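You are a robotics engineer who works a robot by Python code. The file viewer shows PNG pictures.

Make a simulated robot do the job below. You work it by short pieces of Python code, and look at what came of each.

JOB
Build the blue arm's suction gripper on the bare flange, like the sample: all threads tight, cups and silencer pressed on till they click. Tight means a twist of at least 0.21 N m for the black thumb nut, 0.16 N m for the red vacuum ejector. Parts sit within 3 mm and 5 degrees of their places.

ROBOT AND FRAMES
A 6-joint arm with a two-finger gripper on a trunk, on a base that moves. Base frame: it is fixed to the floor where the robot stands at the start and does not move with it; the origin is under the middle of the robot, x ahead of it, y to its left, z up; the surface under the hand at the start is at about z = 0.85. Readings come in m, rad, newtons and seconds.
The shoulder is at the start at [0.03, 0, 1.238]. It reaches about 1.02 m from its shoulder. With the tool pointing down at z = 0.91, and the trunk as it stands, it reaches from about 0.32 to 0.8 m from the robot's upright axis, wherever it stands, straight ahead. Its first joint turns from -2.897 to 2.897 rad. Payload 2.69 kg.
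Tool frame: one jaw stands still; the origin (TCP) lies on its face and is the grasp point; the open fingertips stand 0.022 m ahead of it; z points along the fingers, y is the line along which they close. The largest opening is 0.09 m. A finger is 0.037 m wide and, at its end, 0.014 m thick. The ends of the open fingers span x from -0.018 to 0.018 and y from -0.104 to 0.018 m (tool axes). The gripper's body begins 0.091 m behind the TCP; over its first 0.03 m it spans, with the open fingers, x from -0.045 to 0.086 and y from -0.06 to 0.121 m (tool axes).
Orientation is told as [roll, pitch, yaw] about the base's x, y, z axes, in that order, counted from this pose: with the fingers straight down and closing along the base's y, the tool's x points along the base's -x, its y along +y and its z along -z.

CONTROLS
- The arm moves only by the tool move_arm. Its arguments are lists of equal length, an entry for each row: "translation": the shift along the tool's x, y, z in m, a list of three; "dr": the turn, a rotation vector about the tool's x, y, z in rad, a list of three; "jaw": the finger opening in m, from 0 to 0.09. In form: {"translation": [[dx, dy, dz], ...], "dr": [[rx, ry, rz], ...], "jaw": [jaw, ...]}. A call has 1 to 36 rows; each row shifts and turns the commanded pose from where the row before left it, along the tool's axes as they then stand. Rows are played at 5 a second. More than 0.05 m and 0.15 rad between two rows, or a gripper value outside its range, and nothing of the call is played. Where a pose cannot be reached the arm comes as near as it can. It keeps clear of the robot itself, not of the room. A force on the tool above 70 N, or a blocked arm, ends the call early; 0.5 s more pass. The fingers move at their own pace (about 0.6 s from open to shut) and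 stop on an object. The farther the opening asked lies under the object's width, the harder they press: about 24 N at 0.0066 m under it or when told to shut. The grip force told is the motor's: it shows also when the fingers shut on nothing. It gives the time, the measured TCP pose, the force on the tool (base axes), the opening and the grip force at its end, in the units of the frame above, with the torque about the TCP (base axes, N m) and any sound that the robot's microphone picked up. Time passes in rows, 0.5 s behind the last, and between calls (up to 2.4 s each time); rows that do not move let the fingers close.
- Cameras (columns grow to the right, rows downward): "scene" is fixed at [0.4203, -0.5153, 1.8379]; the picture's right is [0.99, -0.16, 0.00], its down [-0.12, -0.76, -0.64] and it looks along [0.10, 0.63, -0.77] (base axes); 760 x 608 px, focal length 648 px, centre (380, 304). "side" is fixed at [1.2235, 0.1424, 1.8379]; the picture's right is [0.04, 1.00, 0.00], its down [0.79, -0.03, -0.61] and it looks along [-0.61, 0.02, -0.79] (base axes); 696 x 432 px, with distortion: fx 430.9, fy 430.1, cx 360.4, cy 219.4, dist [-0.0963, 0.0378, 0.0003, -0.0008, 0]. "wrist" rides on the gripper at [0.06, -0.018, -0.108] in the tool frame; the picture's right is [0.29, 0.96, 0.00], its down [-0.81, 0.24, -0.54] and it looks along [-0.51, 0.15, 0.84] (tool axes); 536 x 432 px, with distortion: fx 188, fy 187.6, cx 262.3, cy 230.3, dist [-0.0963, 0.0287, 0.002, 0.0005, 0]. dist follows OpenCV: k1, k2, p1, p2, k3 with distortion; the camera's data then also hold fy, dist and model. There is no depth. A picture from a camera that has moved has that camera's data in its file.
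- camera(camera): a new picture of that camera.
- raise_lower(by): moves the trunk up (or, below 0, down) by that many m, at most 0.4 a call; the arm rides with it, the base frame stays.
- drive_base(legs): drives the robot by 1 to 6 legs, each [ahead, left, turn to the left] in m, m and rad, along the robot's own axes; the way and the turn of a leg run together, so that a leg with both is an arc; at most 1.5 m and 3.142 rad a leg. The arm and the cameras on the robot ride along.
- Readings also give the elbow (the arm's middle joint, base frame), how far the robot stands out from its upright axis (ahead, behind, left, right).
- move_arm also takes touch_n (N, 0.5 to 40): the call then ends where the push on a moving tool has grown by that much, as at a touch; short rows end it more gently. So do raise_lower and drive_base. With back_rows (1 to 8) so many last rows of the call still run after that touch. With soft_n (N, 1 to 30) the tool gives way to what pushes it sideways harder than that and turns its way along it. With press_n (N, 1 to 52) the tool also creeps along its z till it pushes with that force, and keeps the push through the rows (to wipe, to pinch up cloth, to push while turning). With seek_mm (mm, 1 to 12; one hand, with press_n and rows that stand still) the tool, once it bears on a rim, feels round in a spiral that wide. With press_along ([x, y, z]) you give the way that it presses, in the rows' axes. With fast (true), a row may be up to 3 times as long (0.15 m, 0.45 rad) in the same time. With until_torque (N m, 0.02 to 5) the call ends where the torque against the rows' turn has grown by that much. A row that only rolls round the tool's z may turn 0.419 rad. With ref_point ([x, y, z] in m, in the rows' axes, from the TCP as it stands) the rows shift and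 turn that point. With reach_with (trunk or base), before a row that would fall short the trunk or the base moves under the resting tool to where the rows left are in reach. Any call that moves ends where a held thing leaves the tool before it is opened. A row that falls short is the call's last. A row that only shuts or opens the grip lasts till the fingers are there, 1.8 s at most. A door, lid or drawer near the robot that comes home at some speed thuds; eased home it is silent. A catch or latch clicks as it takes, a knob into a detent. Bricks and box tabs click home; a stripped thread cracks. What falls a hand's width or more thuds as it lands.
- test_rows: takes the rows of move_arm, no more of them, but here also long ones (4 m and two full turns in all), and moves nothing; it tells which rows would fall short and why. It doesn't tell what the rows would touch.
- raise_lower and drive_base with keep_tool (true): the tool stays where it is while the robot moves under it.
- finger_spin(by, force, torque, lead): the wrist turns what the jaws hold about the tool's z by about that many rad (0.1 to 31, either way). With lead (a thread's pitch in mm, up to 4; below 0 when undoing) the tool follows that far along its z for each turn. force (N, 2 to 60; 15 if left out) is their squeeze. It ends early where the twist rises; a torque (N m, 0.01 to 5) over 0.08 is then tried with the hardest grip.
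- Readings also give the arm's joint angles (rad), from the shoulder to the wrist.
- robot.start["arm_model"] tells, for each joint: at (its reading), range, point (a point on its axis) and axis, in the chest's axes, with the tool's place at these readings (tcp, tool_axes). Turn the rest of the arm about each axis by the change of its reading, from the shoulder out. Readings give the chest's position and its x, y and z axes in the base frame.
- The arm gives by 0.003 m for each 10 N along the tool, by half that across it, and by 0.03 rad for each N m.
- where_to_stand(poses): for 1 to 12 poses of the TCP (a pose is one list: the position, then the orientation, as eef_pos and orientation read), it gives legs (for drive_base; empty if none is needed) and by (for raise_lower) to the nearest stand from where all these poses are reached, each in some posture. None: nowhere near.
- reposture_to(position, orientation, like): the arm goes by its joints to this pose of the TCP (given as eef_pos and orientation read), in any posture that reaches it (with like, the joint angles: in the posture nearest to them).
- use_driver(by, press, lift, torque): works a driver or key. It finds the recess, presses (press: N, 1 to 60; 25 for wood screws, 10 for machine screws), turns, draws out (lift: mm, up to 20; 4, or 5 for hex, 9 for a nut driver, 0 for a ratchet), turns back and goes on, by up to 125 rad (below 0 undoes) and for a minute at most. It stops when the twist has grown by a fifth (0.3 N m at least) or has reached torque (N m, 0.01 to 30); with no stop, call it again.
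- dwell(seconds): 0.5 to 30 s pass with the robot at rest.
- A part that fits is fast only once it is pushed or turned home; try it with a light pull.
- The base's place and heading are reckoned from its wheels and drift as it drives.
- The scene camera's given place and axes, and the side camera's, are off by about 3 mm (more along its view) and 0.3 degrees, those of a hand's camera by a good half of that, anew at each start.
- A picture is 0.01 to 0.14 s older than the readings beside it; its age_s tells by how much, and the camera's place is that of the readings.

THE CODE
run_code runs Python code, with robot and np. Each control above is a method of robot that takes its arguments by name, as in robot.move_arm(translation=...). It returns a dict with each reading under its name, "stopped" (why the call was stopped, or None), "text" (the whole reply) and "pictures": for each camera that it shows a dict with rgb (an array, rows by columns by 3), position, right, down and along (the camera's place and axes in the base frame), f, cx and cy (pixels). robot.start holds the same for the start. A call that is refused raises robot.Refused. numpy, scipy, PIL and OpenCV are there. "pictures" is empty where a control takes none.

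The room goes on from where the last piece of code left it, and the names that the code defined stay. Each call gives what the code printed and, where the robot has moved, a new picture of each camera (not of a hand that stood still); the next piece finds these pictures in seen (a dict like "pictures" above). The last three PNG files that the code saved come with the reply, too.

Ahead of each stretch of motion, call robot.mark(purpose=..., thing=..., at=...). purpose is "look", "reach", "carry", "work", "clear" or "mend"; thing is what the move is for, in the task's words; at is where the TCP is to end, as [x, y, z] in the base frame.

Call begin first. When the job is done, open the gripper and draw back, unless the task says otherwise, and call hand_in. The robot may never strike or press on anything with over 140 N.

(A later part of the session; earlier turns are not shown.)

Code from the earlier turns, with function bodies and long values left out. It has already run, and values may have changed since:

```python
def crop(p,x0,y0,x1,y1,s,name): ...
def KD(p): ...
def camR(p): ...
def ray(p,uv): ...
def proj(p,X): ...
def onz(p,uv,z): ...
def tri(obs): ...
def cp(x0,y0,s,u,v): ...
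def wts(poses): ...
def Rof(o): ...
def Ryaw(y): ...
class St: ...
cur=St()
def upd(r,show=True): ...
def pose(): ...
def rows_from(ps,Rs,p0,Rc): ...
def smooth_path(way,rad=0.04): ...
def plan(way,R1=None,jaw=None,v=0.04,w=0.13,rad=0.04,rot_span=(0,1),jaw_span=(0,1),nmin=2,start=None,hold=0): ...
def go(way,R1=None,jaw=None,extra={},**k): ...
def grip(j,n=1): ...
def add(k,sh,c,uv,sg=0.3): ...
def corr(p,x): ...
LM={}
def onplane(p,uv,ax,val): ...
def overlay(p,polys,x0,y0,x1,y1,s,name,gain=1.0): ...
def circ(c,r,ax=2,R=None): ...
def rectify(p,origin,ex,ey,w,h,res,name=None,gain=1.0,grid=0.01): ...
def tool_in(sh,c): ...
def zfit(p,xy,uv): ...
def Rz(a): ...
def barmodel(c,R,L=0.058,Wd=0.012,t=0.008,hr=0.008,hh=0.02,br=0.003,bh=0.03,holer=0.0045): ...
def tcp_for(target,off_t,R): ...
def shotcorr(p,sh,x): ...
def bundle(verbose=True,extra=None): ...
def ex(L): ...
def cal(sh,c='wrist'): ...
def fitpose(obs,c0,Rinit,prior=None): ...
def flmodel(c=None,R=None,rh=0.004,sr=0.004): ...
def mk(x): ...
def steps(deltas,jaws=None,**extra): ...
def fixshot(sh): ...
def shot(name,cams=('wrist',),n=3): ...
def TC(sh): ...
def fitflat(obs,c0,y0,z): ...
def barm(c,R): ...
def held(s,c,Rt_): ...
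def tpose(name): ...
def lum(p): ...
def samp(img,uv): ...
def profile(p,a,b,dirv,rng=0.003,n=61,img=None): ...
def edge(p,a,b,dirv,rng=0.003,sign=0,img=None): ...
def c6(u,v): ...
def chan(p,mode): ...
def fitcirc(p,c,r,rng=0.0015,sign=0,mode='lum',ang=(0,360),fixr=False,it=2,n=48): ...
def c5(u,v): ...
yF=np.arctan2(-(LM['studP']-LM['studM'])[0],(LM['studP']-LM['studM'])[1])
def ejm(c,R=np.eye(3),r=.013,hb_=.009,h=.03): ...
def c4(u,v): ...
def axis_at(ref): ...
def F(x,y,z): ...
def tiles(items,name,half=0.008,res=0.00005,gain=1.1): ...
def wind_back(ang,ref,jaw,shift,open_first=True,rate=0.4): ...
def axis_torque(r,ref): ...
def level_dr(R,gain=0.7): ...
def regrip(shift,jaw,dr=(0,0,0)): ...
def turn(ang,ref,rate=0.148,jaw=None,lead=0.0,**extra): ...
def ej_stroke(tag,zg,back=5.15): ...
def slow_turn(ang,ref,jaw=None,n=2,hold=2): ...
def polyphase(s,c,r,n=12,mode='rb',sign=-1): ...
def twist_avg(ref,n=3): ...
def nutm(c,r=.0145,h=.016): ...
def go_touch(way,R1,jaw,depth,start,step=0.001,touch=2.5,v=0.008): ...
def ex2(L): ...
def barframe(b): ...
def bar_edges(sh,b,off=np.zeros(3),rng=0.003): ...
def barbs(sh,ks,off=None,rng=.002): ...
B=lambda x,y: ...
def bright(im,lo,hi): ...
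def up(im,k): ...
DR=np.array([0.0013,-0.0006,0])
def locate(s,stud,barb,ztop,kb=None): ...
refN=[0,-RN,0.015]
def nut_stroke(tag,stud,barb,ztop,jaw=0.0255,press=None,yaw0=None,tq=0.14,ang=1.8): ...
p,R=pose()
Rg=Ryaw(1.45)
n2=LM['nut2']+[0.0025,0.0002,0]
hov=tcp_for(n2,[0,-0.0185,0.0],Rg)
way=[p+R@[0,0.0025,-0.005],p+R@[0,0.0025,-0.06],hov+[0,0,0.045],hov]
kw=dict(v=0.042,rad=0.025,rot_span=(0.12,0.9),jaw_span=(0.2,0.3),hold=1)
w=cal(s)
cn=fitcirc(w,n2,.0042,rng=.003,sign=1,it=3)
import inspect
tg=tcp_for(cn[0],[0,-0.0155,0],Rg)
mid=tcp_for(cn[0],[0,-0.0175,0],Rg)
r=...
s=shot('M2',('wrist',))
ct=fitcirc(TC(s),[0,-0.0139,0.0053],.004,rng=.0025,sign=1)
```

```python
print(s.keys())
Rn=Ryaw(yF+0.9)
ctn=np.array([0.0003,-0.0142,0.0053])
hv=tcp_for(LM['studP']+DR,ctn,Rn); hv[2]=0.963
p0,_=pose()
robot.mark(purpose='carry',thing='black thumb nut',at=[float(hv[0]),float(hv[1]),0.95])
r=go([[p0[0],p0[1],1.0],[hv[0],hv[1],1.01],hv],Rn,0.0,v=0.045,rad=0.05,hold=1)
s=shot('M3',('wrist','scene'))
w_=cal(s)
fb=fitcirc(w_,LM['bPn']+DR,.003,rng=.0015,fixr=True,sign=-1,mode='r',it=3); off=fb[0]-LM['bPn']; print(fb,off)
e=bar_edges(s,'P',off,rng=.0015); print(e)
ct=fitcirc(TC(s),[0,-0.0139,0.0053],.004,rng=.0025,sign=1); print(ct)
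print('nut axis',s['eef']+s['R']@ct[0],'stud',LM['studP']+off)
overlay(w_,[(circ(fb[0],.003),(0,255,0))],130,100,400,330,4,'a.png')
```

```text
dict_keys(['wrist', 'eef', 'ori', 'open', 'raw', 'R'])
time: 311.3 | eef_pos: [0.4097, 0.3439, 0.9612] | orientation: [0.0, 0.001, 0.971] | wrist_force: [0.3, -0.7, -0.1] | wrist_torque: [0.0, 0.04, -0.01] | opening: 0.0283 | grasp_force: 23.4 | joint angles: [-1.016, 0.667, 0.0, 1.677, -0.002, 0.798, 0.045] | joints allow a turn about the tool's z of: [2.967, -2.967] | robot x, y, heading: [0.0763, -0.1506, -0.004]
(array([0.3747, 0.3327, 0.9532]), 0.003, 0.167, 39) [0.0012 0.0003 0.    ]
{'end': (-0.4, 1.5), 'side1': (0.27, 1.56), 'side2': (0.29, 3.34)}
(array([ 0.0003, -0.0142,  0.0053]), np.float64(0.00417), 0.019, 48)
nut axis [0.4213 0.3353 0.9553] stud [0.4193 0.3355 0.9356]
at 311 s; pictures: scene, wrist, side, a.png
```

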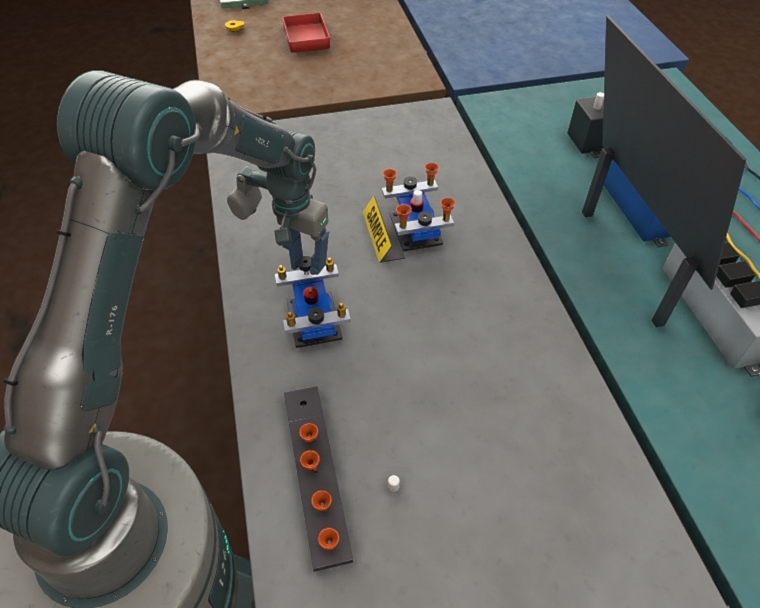

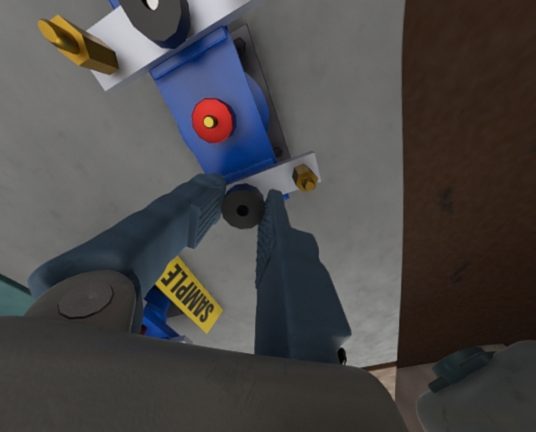

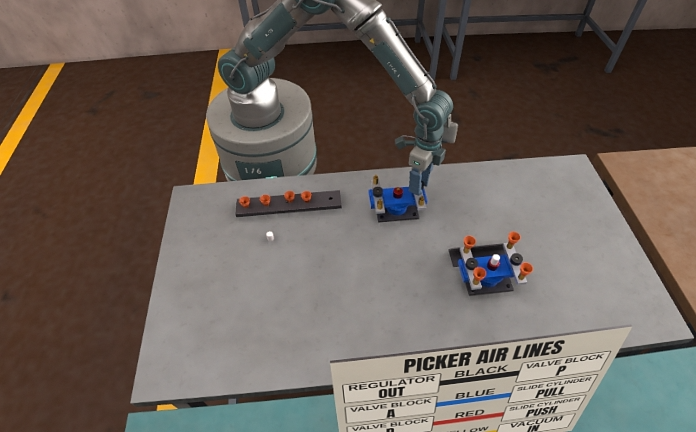

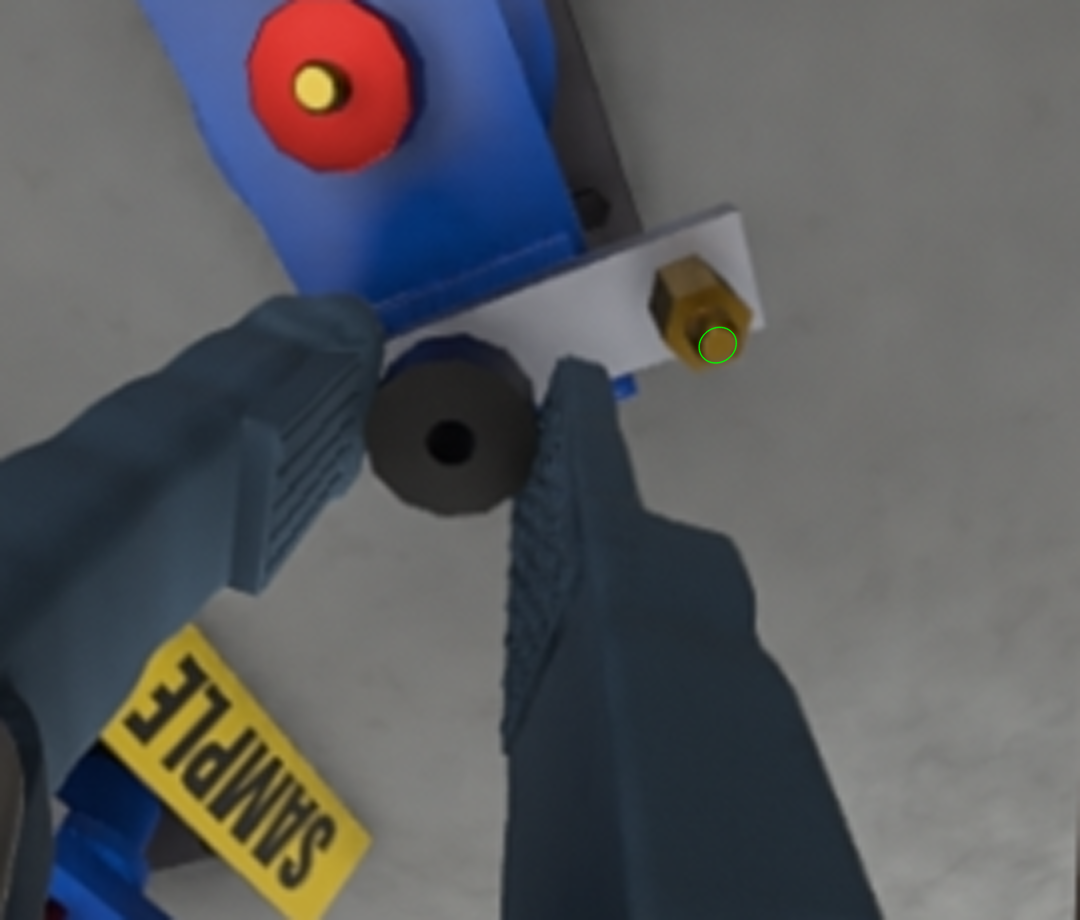

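```python
fe=fitcirc(w_,LM['ejb']+off,.003,rng=.0015,fixr=True,sign=-1,mode='lum',it=3); print('ej off',fe[0]-LM['ejb'],fe[2:])
Rb=barframe('P')[1]
off2=off+Rb@np.array([e['end'][0]+0.08,(e['side1'][0]+e['side2'][0])/2+0.18,0])/1000
st=LM['studP']+(off+off2)/2
d=st-(s['eef']+s['R']@ct[0]); d[2]=0; print(d)
r=steps([d*0.6,d*0.4,[0,0,0]]+[[0,0,-0.001]]*14,touch_n=2.5)
s=shot('M4'); print(locate(s,'studP','bPn',s['eef'][2]-0.0053))
```

```text
ej off [0.0016 0.0006 0.    ] (0.076, 48)
[-0.0022  0.0004  0.    ]
time: 313.7 | eef_pos: [0.4067, 0.3441, 0.9579] | orientation: [0.0, 0.001, 0.971] | wrist_force: [0.6, 0.9, -0.6] | wrist_torque: [-0.02, 0.01, 0.0] | opening: 0.0283 | grasp_force: 24.0 | joint angles: [-1.021, 0.668, 0.0, 1.682, -0.003, 0.791, 0.049] | joints allow a turn about the tool's z of: [2.967, -2.967] | robot x, y, heading: [0.0763, -0.1506, -0.004] | stopped in row 9: the force on the tool changed by as much as was asked; the commanded pose now lies on the row's line, as far along as the tool got
  off [ 1.1762 -0.4545  0.    ] (edges-barb [-0.2898  0.3495] ) nut top 0.9513 miss [-0.5502  0.3339] (0.003, 48)
(array([-0.0001, -0.0141,  0.0062]), np.float64(0.9513364530958868))
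at 314 s; pictures: scene, wrist, side
```

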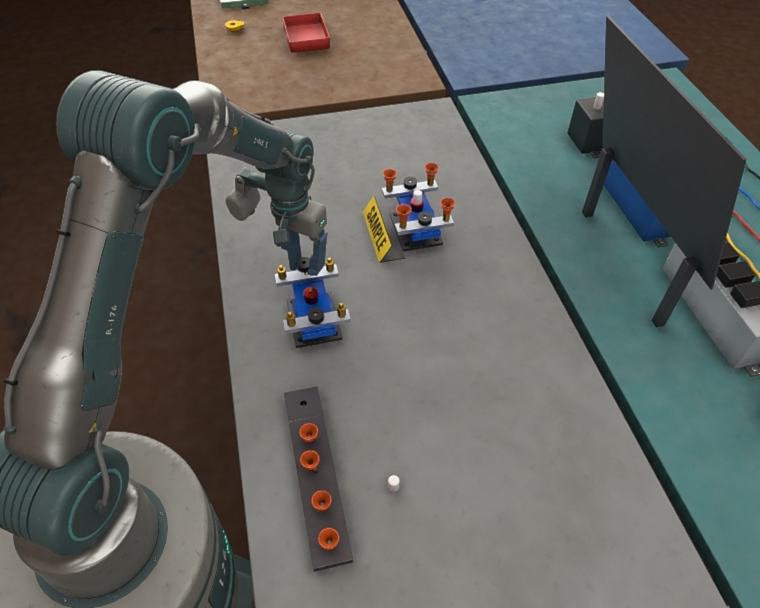

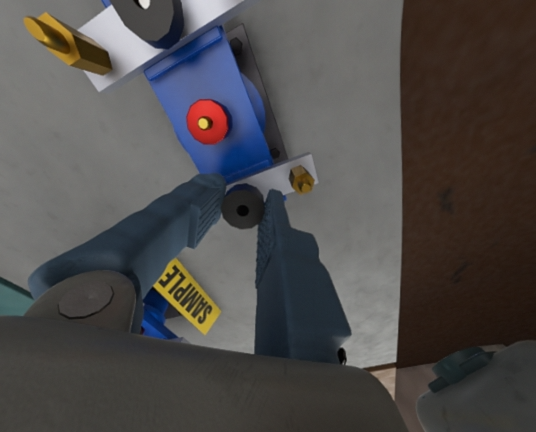

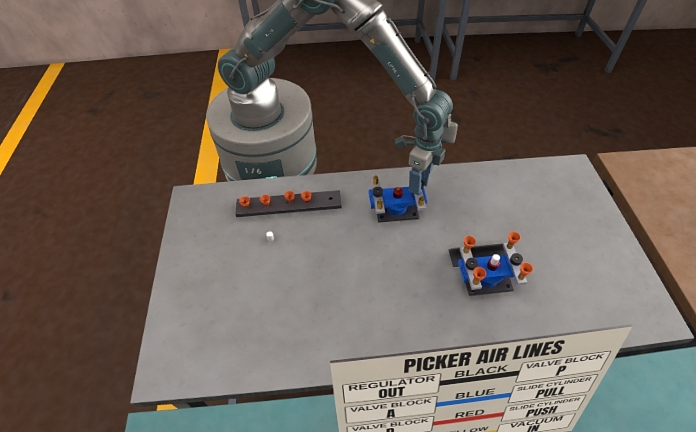

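```python
r=steps([[0.0004,0,0],[0.0004,0,0]]+[[0,0,0]]*8,press_n=3.5)
s=shot('M5'); print(locate(s,'studP','bPn',s['eef'][2]-0.0053))
```

```text
time: 315.8 | eef_pos: [0.4073, 0.3444, 0.9532] | orientation: [-0.004, -0.002, 0.974] | wrist_force: [1.4, 1.9, 0.9] | mean force: [1.08, 2.34, 1.15] | wrist_torque: [0.05, 0.0, 0.03] | opening: 0.0283 | grasp_force: 23.4 | joint angles: [-1.019, 0.674, 0.0, 1.686, -0.003, 0.778, 0.047] | joints allow a turn about the tool's z of: [2.967, -2.967] | robot x, y, heading: [0.0763, -0.1506, -0.004]
  off [0.9083 0.5558 0.    ] (edges-barb [-0.445   0.6214] ) nut top 0.9483 miss [-0.0881  0.0536] (0.009, 48)
(array([ 0.0007, -0.0141,  0.0047]), np.float64(0.948306293852362))
at 316 s; pictures: scene, wrist, side
```

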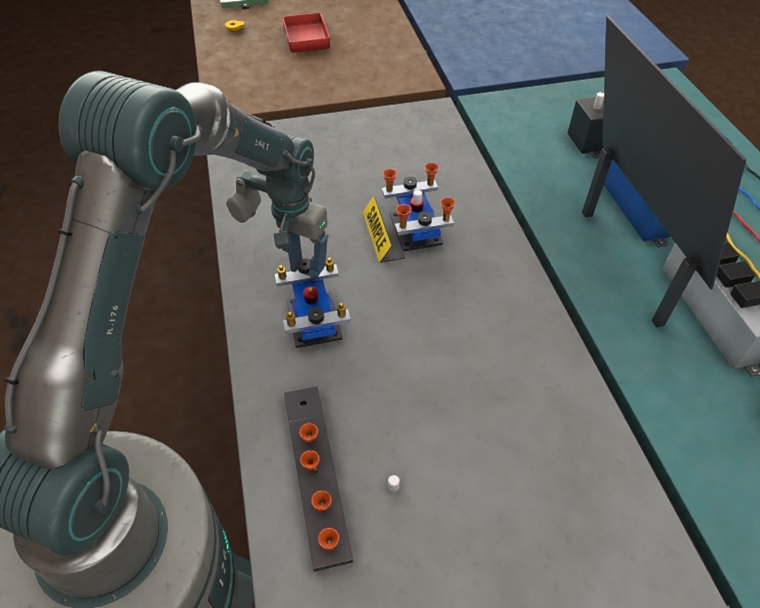

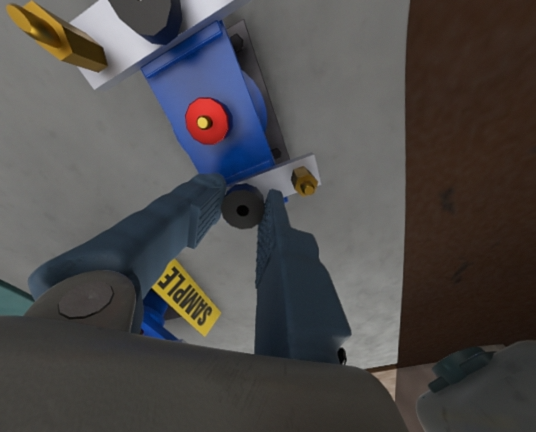

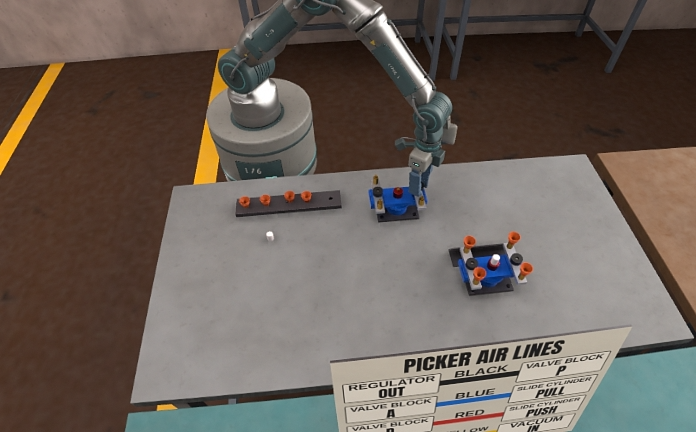

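```python
r=steps([[0.0001,0.0003,-0.0008],[0,0,-0.0008]]+[[0,0,0]]*5,press_n=3.5)
if r['eef_pos'][2]<0.9512:
    robot.mark(purpose='work',thing='black thumb nut',at=[float(x) for x in r['eef_pos']])
    r=turn(1.8,refN,press_n=2.5)
s=shot('M6'); c_,zt=locate(s,'studP','bPn',s['eef'][2]-0.0053); print(c_,zt)
```

```text
time: 317.4 | eef_pos: [0.4083, 0.3436, 0.9492] | orientation: [-0.002, 0.0, 0.974] | wrist_force: [1.3, 2.6, 3.9] | mean force: [1.72, 1.96, 1.8] | wrist_torque: [0.04, 0.03, 0.08] | opening: 0.0283 | grasp_force: 24.4 | joint angles: [-1.019, 0.682, 0.0, 1.684, 0.0, 0.771, 0.045] | joints allow a turn about the tool's z of: [2.967, -2.967] | robot x, y, heading: [0.0763, -0.1506, -0.004]
time: 320.6 | eef_pos: [0.4304, 0.3446, 0.9488] | orientation: [-0.002, -0.005, -0.826] | wrist_force: [3.6, -4.4, 2.1] | wrist_torque: [0.04, 0.05, 0.11] | opening: 0.0279 | grasp_force: 23.6 | joint angles: [-0.99, 0.707, 0.0, 1.635, -0.007, 0.798, 1.82] | joints allow a turn about the tool's z of: [1.047, -4.712] | robot x, y, heading: [0.0763, -0.1506, -0.004]
  off [0.5939 0.3749 0.    ] (edges-barb [0.136  0.4382] ) nut top 0.9464 miss [-0.32   -0.3274] (0.094, 42)
[ 0.0013 -0.0142  0.0024] 0.9464360983413614
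at 321 s; pictures: scene, wrist, side
```

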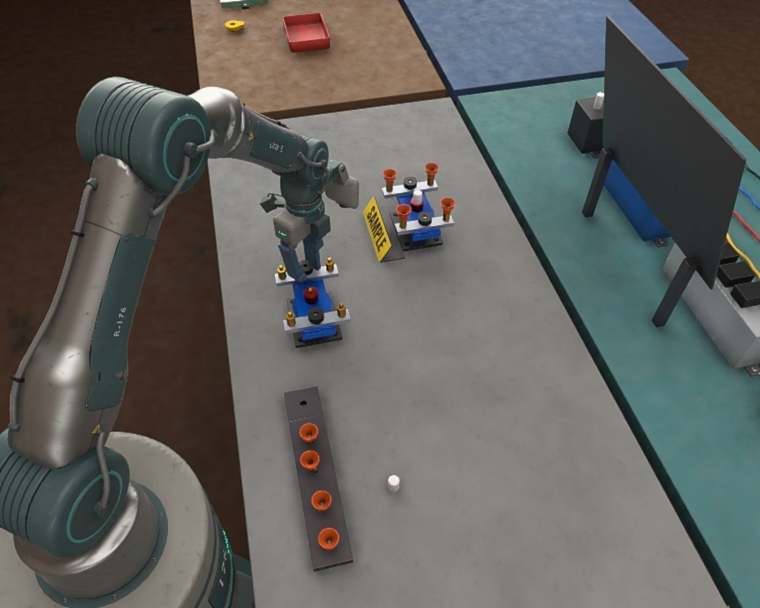

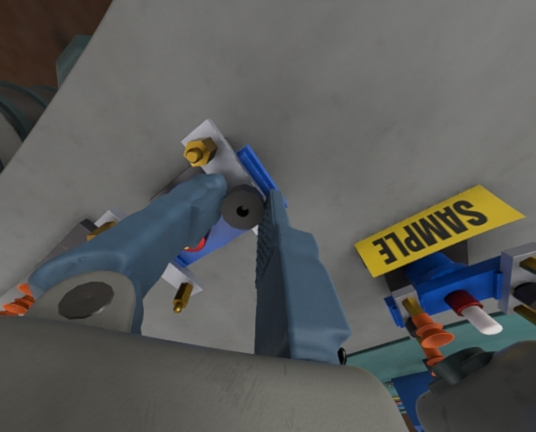

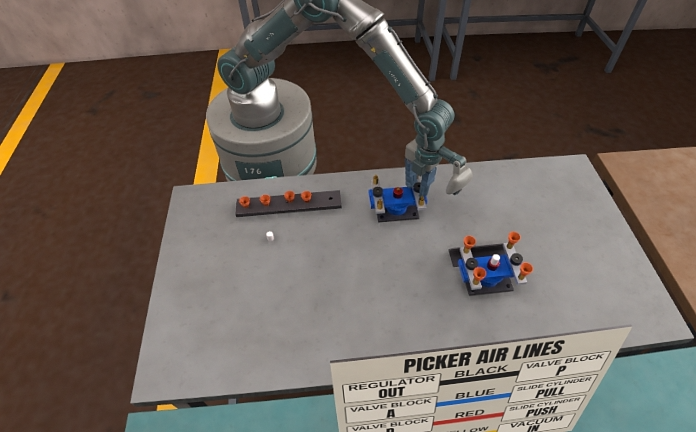

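```python
zt=0.9452
for i in range(3):
    r,zt=nut_stroke('N%d'%i,'studP','bPn',zt-0.0004)
    if r['stopped'] or r.get('heard'): break
```

```text
N0 top 0.9445 ct [  0.2925 -17.4051   4.7931] F back [-0.7, 0.1, -0.3] F grip [-0.2, 1.1, 0.0] F end [1.2, -1.1, 0.3] z 0.949 open 0.029 11.7 twist -0.013 None None 328.5
N1 top 0.9441 ct [ -1.4979 -16.2253   7.1851] F back [0.3, 0.7, 0.1] F grip [0.4, 2.1, 0.4] F end [3.2, -3.5, -0.1] z 0.9506 open 0.0283 9.8 twist -0.018 None None 336.1
N2 top 0.9435 ct [  0.9776 -17.4218   7.0423] F back [-0.2, -0.5, -0.3] F grip [0.3, 2.2, 0.4] F end [0.2, 2.0, -0.1] z 0.9495 open 0.0288 11.5 twist 0.079 None None 343.9
at 344 s; pictures: scene, wrist, side
```

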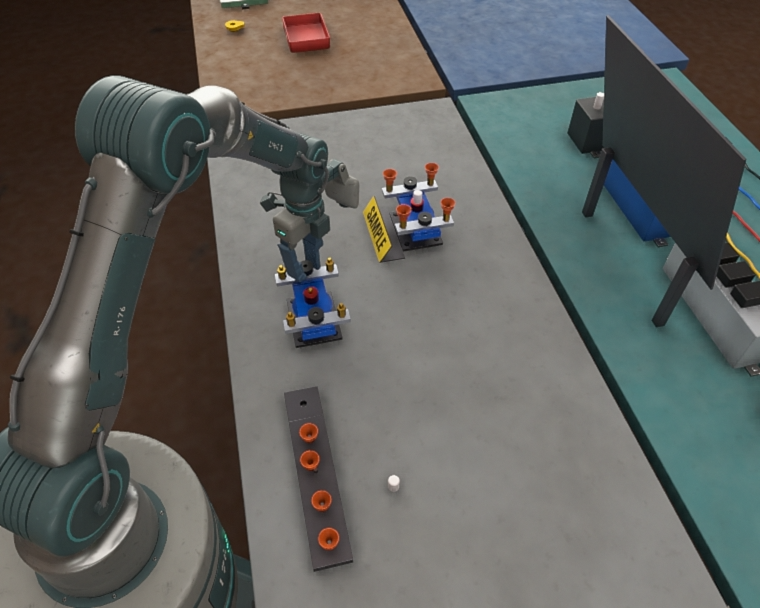

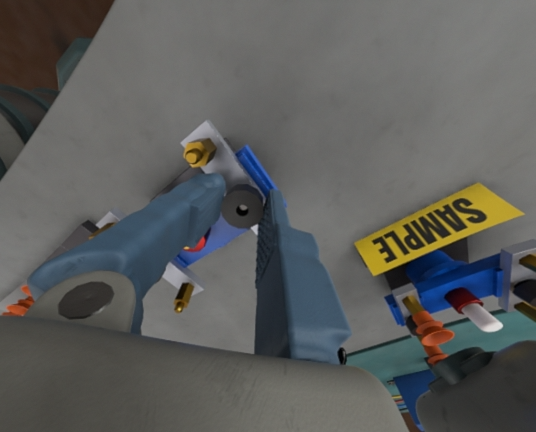

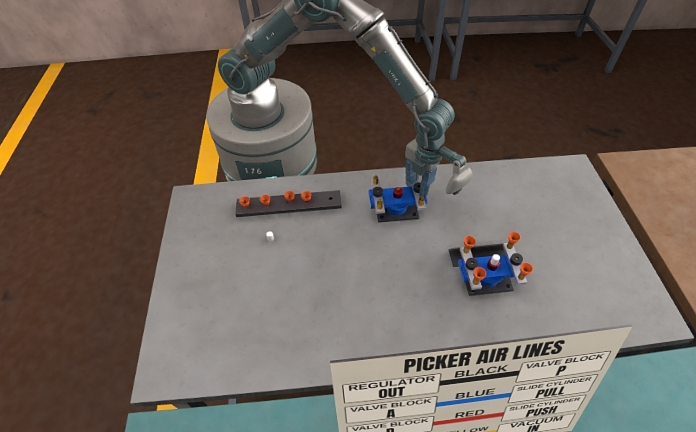

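```python
for i in range(3,9):
    r,zt=nut_stroke('N%d'%i,'studP','bPn',zt-0.0004)
    if r['stopped'] or r.get('heard'): break
```

```text
N3 top 0.9433 ct [ -0.4065 -16.6547   7.0047] F back [-0.9, -0.8, 0.2] F grip [-2.3, -0.8, 1.4] F end [3.1, -3.0, 0.2] z 0.9506 open 0.0283 11.7 twist -0.031 None None 350.4
N4 top 0.9435 ct [ -0.2063 -16.0665   6.9148] F back [-0.1, -0.2, 0.0] F grip [-3.1, 0.3, 1.1] F end [3.2, 0.0, 0.4] z 0.9511 open 0.0288 11.0 twist 0.029 None None 358.1
N5 top 0.9428 ct [ -0.3439 -15.4597   5.035 ] F back [0.5, -0.3, -1.0] F grip [-2.0, -1.1, 1.1] F end [4.3, -2.7, -0.9] z 0.9487 open 0.0289 13.0 twist 0.04 None None 365.8
N6 top 0.943 ct [  0.0473 -16.7338   7.0678] F back [0.4, 0.6, 0.0] F grip [-2.8, -0.9, 0.8] F end [1.8, 2.5, 1.1] z 0.9507 open 0.0284 10.6 twist 0.019 None None 373.1
N7 top 0.9421 ct [ -0.0197 -16.2964   6.6409] F back [0.0, 0.2, -0.6] F grip [-1.3, -0.4, 1.5] F end [1.7, -2.0, 0.1] z 0.9486 open 0.0291 11.6 twist 0.023 None None 379.6
N8 top 0.9415 ct [ -1.0379 -15.513    5.9034] F back [-0.3, 0.1, 0.2] F grip [-1.3, -0.1, 0.4] F end [1.9, -3.3, -0.1] z 0.9475 open 0.0286 9.6 twist 0.047 None None 386.1
at 386 s; pictures: scene, wrist, side
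```

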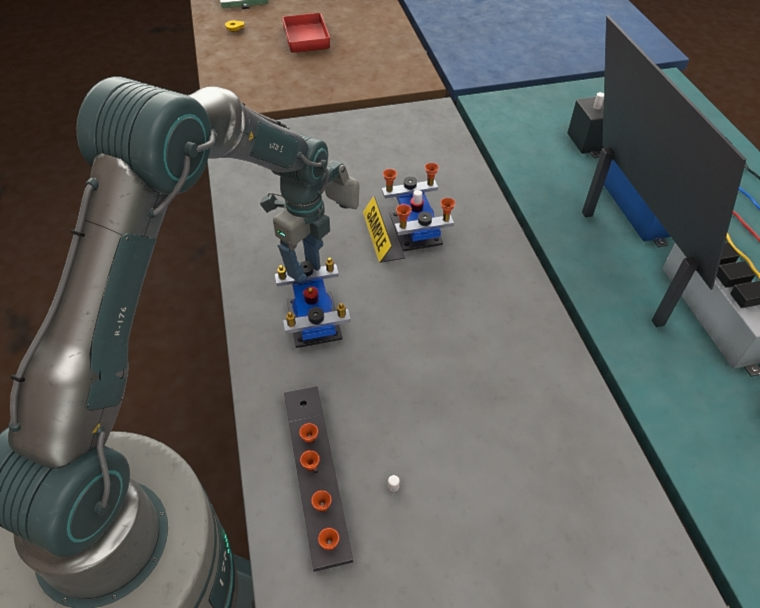

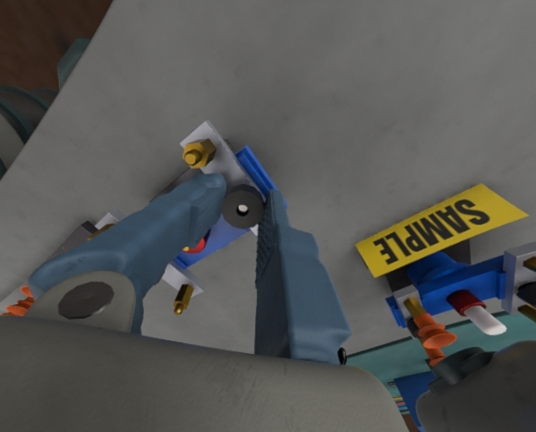

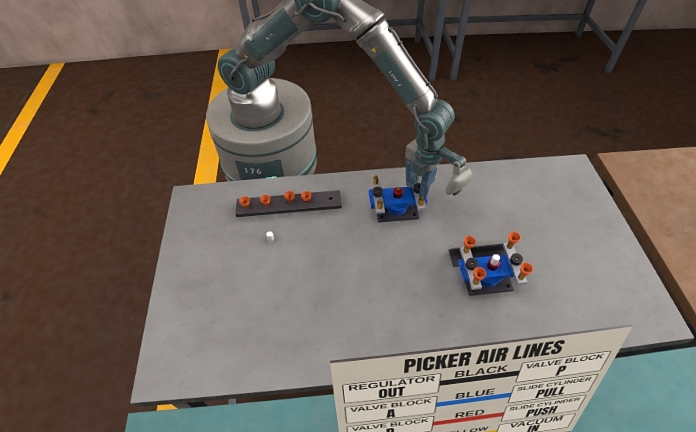

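```python
for i in range(9,16):
    r,zt=nut_stroke('N%d'%i,'studP','bPn',zt-0.0004)
    if r['stopped'] or r.get('heard') or axis_torque(r,refN)>0.12: break
```

```text
N9 top 0.9415 ct [ -0.0273 -16.4735   7.1481] F back [0.2, -0.4, -0.3] F grip [1.3, -0.1, 0.6] F end [2.6, 0.2, -0.2] z 0.9471 open 0.0288 11.5 twist 0.047 None None 394.3
N10 top 0.9408 ct [ -0.3399 -16.9145   7.1548] F back [0.5, 0.4, 0.2] F grip [0.5, 0.3, 0.4] F end [3.0, -4.3, 0.1] z 0.9472 open 0.0285 11.4 twist -0.004 None None 400.8
N11 top 0.942 ct [ -0.3466 -16.1275   6.7722] F back [-0.4, 0.0, 0.6] F grip [-0.7, 0.1, 0.8] F end [3.0, 0.3, 1.8] z 0.9481 open 0.0288 11.4 twist 0.024 None None 409.0
N12 top 0.9405 ct [  0.1818 -17.8789   7.9525] F back [-0.5, 0.4, 0.0] F grip [0.1, -1.6, -0.4] F end [2.0, -1.5, 0.5] z 0.9464 open 0.0287 11.1 twist 0.065 None stopped in row 14: the torque grew by the amount asked; the commanded pose is now the measured one 417.1
at 417 s; pictures: scene, wrist, side
```

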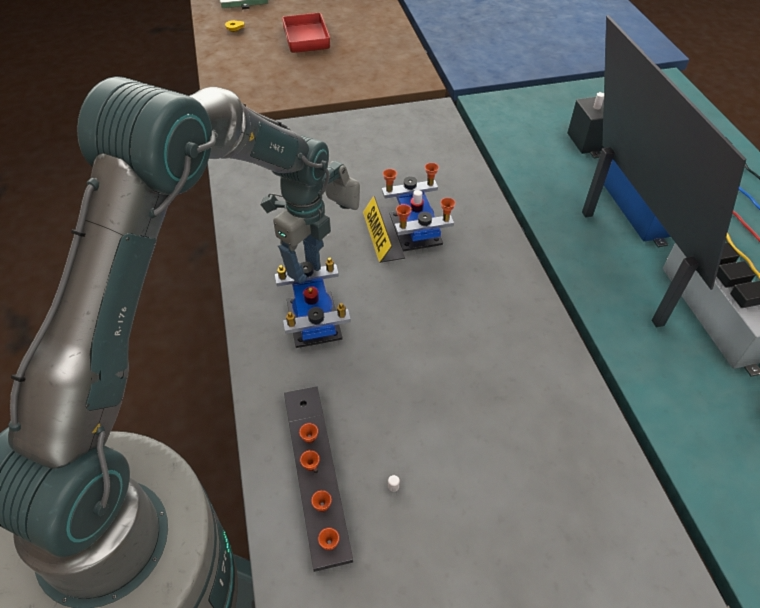

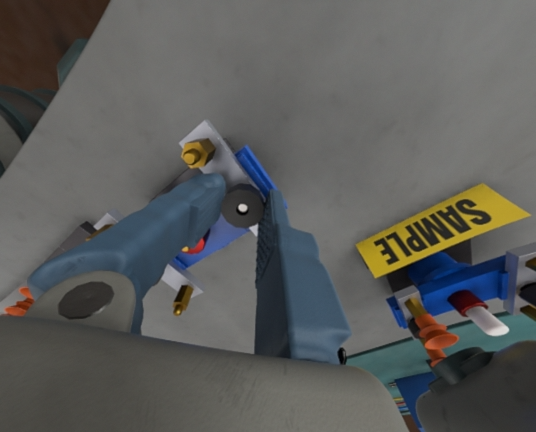

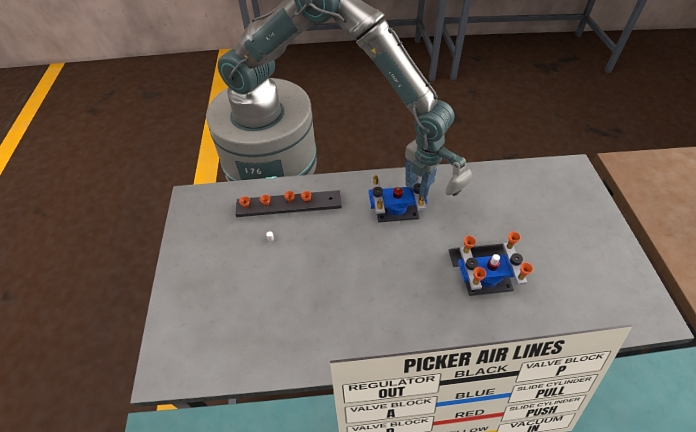

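```python
r,zt=nut_stroke('N13','studP','bPn',0.9400)
print(r['text'])
```

```text
N13 top 0.94 ct [  0.355  -16.365    6.5221] F back [-0.3, 0.4, -0.6] F grip [0.5, -0.6, 1.2] F end [0.7, -0.9, 0.4] z 0.9466 open 0.0283 11.2 twist -0.13 None stopped in row 4: the torque grew by the amount asked; the commanded pose is now the measured one 421.8
time: 421.8
eef_pos: [0.4101, 0.3467, 0.9466]
orientation: [0.004, 0.007, 0.69]
wrist_force: [0.7, -0.9, 0.4]
wrist_torque: [0.03, 0.05, -0.13]
opening: 0.0283
grasp_force: 11.2
joint angles: [-1.016, 0.695, 0.0, 1.665, 0.007, 0.785, 0.321]
elbow: [0.2559, 0.0958, 1.4274]
joints allow a turn about the tool's z of: [2.618, -3.316]
trunk travel left (down, up): [-0.208, 0.332]
robot x, y, heading: [0.0763, -0.1506, -0.004]
stands out: [0.399, 0.27, 0.623, 0.27]
chest position: [0.0755, -0.1463, 1.1382]
chest axes: [[1.0, -0.0008, -0.0022], [0.0008, 1.0, -0.0026], [0.0022, 0.0026, 1.0]]
stopped in row 4: the torque grew by the amount asked; the commanded pose is now the measured one
at 422 s; pictures: scene, wrist, side
```

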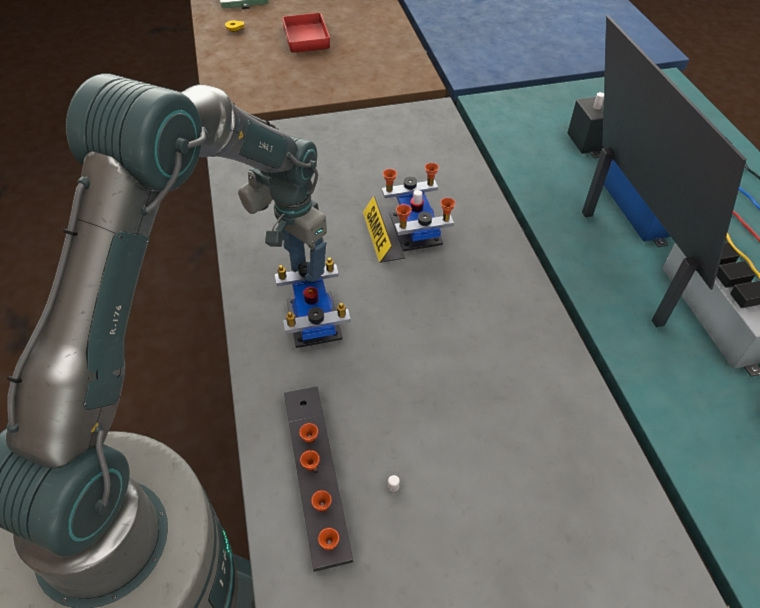

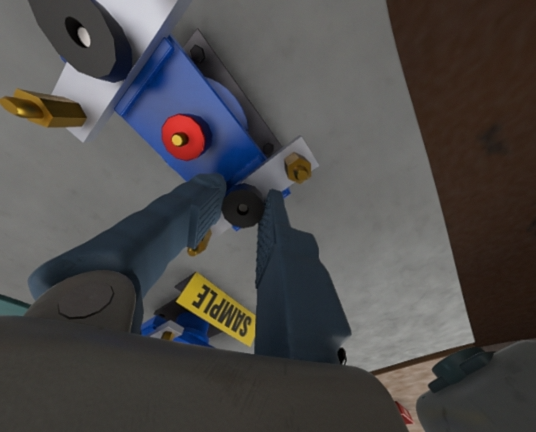

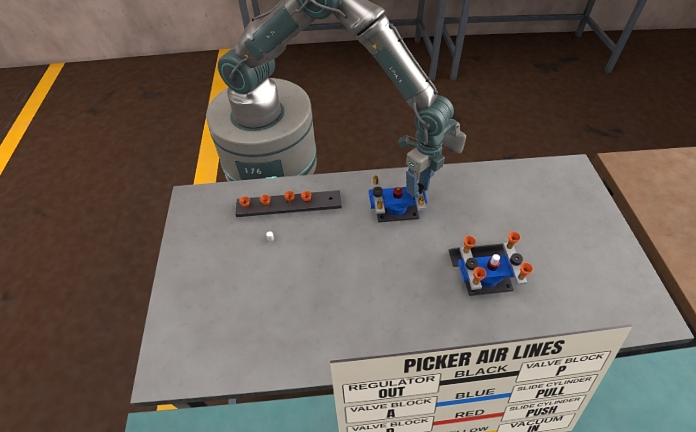

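```python
r=slow_turn(0.1,refN,jaw=0.0)
for k in range(3):
    if axis_torque(cur.r,refN)>0.27: break
    r=slow_turn(0.065,refN)
tw=twist_avg(refN,2)
```

```text
time: 423.1 | eef_pos: [0.4123, 0.3464, 0.9463] | orientation: [0.002, 0.007, 0.606] | wrist_force: [1.6, -0.9, 0.2] | mean force: [1.5, -2.05, 0.33] | wrist_torque: [0.07, 0.03, 0.25] | opening: 0.028 | grasp_force: 23.1 | joint angles: [-1.016, 0.695, 0.0, 1.663, 0.005, 0.785, 0.407] | joints allow a turn about the tool's z of: [2.443, -3.316] | robot x, y, heading: [0.0763, -0.1506, -0.004]
   twist 0.249
time: 424.0 | eef_pos: [0.4128, 0.3469, 0.9456] | orientation: [0.002, 0.012, 0.538] | wrist_force: [-0.3, -3.8, -0.4] | mean force: [-0.1, -2.64, -0.24] | wrist_torque: [0.14, 0.07, 0.27] | opening: 0.028 | grasp_force: 23.0 | joint angles: [-1.014, 0.7, 0.0, 1.656, 0.009, 0.792, 0.466] | joints allow a turn about the tool's z of: [2.443, -3.491] | robot x, y, heading: [0.0762, -0.1506, -0.004]
   twist 0.29
   twists [0.29  0.217 0.147] 0.218
at 425 s; pictures: scene, wrist, side
```

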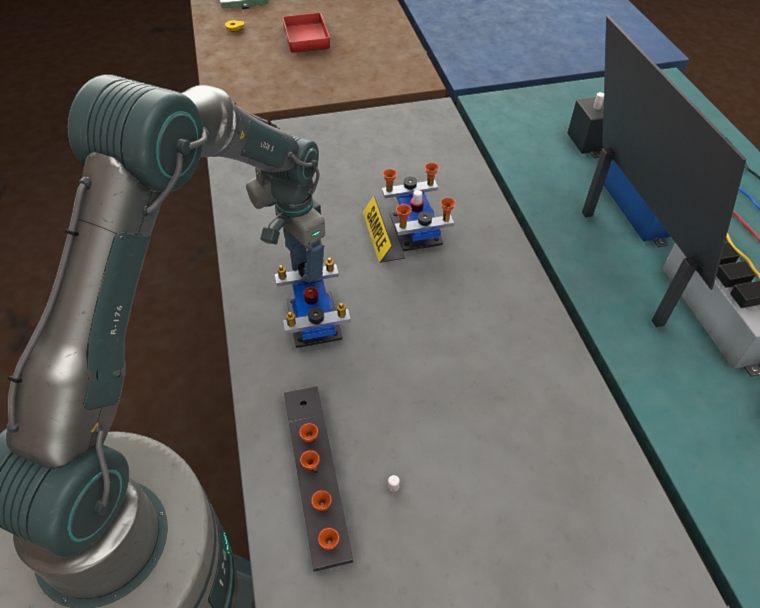

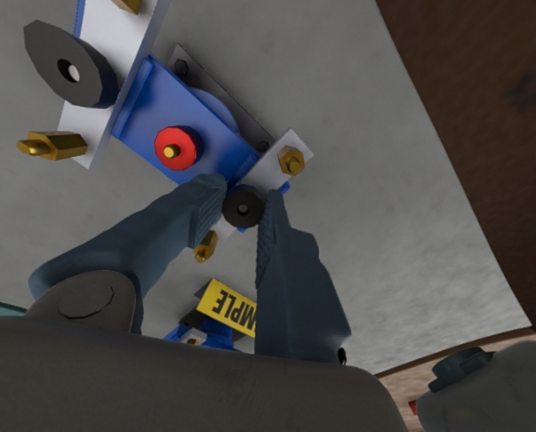

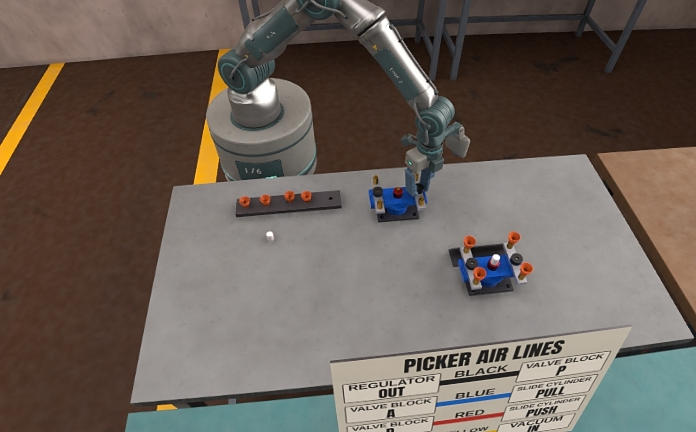

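```python
r=slow_turn(0.08,refN)
if axis_torque(r,refN)<0.3: r=slow_turn(0.07,refN)
tw=twist_avg(refN,2)
```

```text
time: 425.9 | eef_pos: [0.4122, 0.3473, 0.9464] | orientation: [-0.002, 0.009, 0.465] | wrist_force: [-1.5, -3.4, 0.0] | mean force: [-1.6, -3.99, 1.11] | wrist_torque: [-0.07, 0.14, 0.32] | opening: 0.028 | grasp_force: 23.6 | joint angles: [-1.014, 0.702, 0.0, 1.651, 0.005, 0.794, 0.546] | joints allow a turn about the tool's z of: [2.443, -3.491] | robot x, y, heading: [0.0763, -0.1506, -0.004]
   twist 0.365
   twists [0.365 0.396 0.301] 0.354
at 427 s; pictures: scene, wrist, side
```

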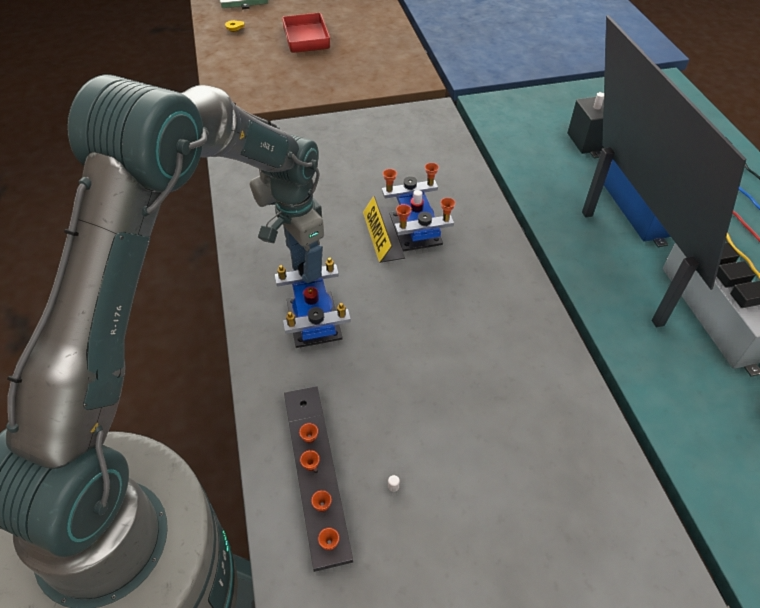

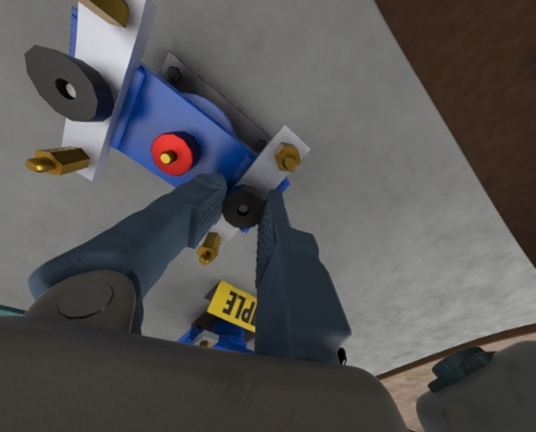

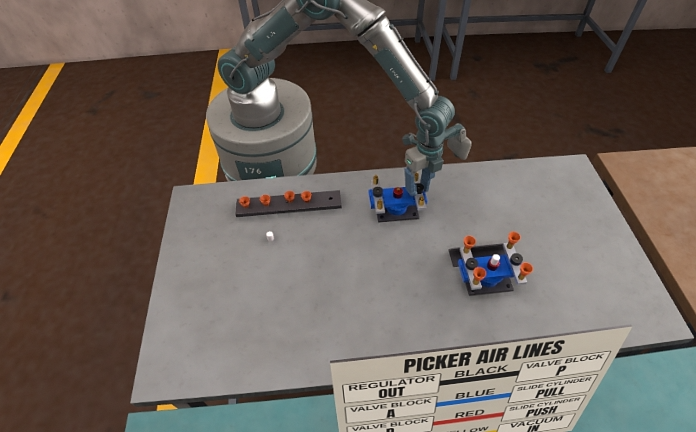

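```python
p0,R0_=pose()
robot.mark(purpose='clear',thing='black thumb nut',at=[float(p0[0]),float(p0[1]),0.99])
r=grip(0.035)
p0,R0_=pose()
Rs_=Ryaw(0.465)
hv=tcp_for(LM['sil']+DR,[0,-0.0135,0],Rs_); hv[2]=0.902
up=p0+R0_@np.array([0,0.0025,0])
robot.mark(purpose='reach',thing='silencer',at=[float(hv[0]),float(hv[1]),0.875])
rows=plan([[up[0],up[1],1.01],[hv[0]-0.02,hv[1]+0.12,1.0],[hv[0],hv[1],0.95],hv],Rs_,0.03,v=0.042,rad=0.035,start=(up,R0_),jaw_span=(0.4,0.8),hold=1)
rows['translation']=[[0,0.0025,0]]+rows['translation']; rows['dr']=[[0,0,0]]+rows['dr']; rows['jaw']=[0.035]+rows['jaw']
r=upd(robot.move_arm(**rows)); cur.jaw=0.03
s=shot('S1',('wrist','scene'))
w_=cal(s)
fs=fitcirc(w_,LM['sil']+DR,.009,rng=.003,sign=-1,mode='lum'); print(fs)
uv=proj(w_,fs[0])[0]; x,y=int(uv[0]),int(uv[1])
overlay(w_,[(circ(fs[0],fs[1]),(0,255,0)),(circ([fs[0][0],fs[0][1],0.8502],fs[1]),(255,0,0))],x-60,y-60,x+60,y+60,8,'a.png')
```

```text
time: 427.7 | eef_pos: [0.4133, 0.3486, 0.9465] | orientation: [0.0, 0.008, 0.456] | wrist_force: [0.6, 1.3, 1.1] | mean force: [-1.6, -1.1, 0.62] | wrist_torque: [0.03, -0.02, -0.01] | opening: 0.0352 | grasp_force: 0.1 | joint angles: [-1.012, 0.702, 0.0, 1.651, 0.007, 0.792, 0.55] | joints allow a turn about the tool's z of: [2.443, -3.491] | robot x, y, heading: [0.0763, -0.1506, -0.004]
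time: 432.1 | eef_pos: [0.5081, -0.0727, 0.9026] | orientation: [-0.002, 0.0, 0.46] | wrist_force: [-0.1, -1.1, 0.0] | wrist_torque: [0.0, 0.02, 0.02] | opening: 0.0295 | grasp_force: 0.0 | joint angles: [-0.19, 0.508, 0.0, 2.246, -0.005, 0.384, -0.264] | joints allow a turn about the tool's z of: [3.316, -2.618] | robot x, y, heading: [0.0763, -0.1506, -0.004]
(array([ 0.517 , -0.0839,  0.8714]), np.float64(0.00885), 0.155, 46)
at 432 s; pictures: scene, wrist, side, a.png
```

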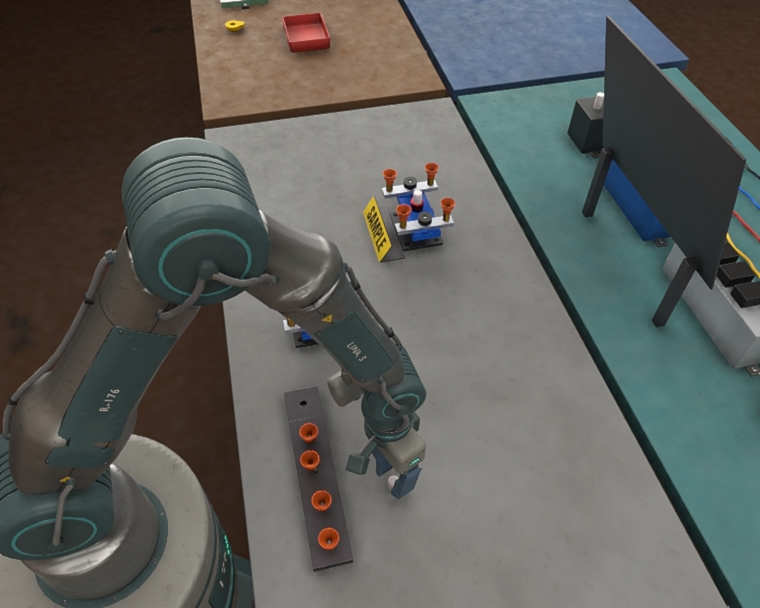

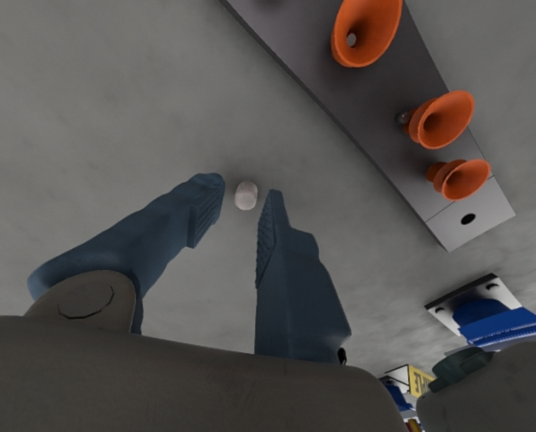

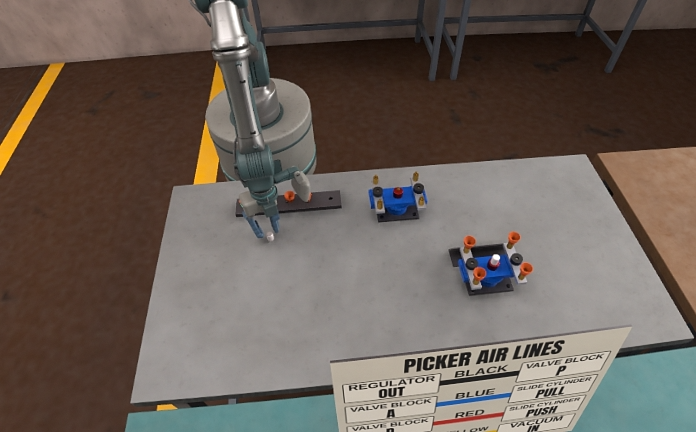

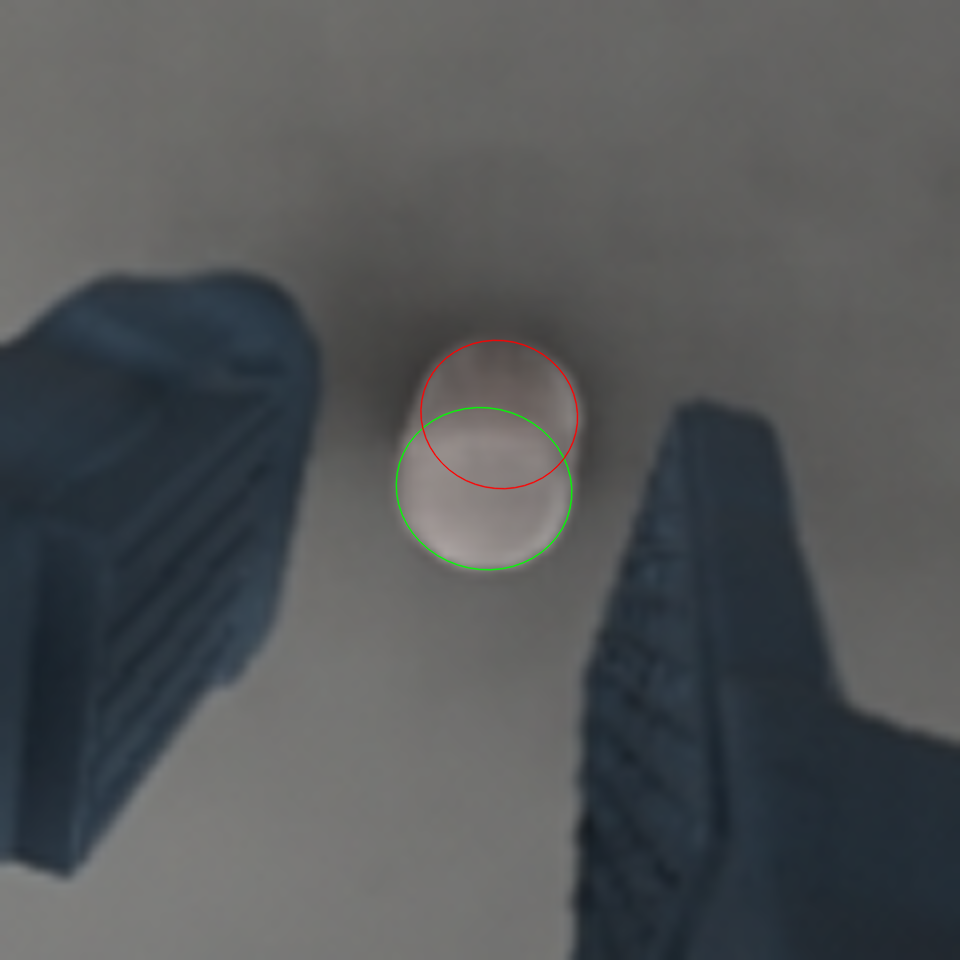

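```python
crop(w_,320,0,520,230,5,'b.png')
fb_=fitcirc(w_,[fs[0][0],fs[0][1],0.8502],.009,rng=.002,sign=-1,mode='lum',fixr=True); print(fb_)
cs=fs[0].copy()
tg=tcp_for(cs,[0,-0.0105,0],Rs_); tg[2]=0.8748
mid=tcp_for(cs,[0,-0.013,0],Rs_); mid[2]=0.888
r=go([mid,tg],Rs_,0.027,v=0.008,rad=0.008,start=(s['eef'],s['R']),extra=dict(touch_n=3.0))
s=shot('S2'); w_=cal(s)
f2=fitcirc(w_,cs,.009,rng=.003,sign=-1,mode='lum'); print(f2, s['eef'], s['R'].T@(f2[0]-s['eef']))
uv=proj(w_,f2[0])[0]; x,y=int(uv[0]),int(uv[1])
overlay(w_,[(circ(f2[0],f2[1]),(0,255,0)),(circ([f2[0][0],f2[0][1],0.8502],f2[1]),(255,0,0))],x-60,y-60,x+60,y+60,8,'a.png')
```

```text
(array([ 0.5167, -0.0841,  0.8502]), 0.009, 0.103, 28)
time: 433.8 | eef_pos: [0.5125, -0.073, 0.8755] | orientation: [-0.003, 0.003, 0.465] | wrist_force: [0.6, 0.2, -0.1] | wrist_torque: [-0.01, -0.01, 0.01] | opening: 0.026 | grasp_force: 0.1 | joint angles: [-0.187, 0.581, 0.0, 2.229, -0.007, 0.332, -0.274] | joints allow a turn about the tool's z of: [3.316, -2.618] | robot x, y, heading: [0.0763, -0.1506, -0.004]
(array([ 0.5173, -0.0839,  0.8714]), np.float64(0.00864), 0.178, 47) [ 0.5128 -0.0735  0.8752] [ 0.0006 -0.0113  0.0038]
at 434 s; pictures: scene, wrist, side, b.png, a.png
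```

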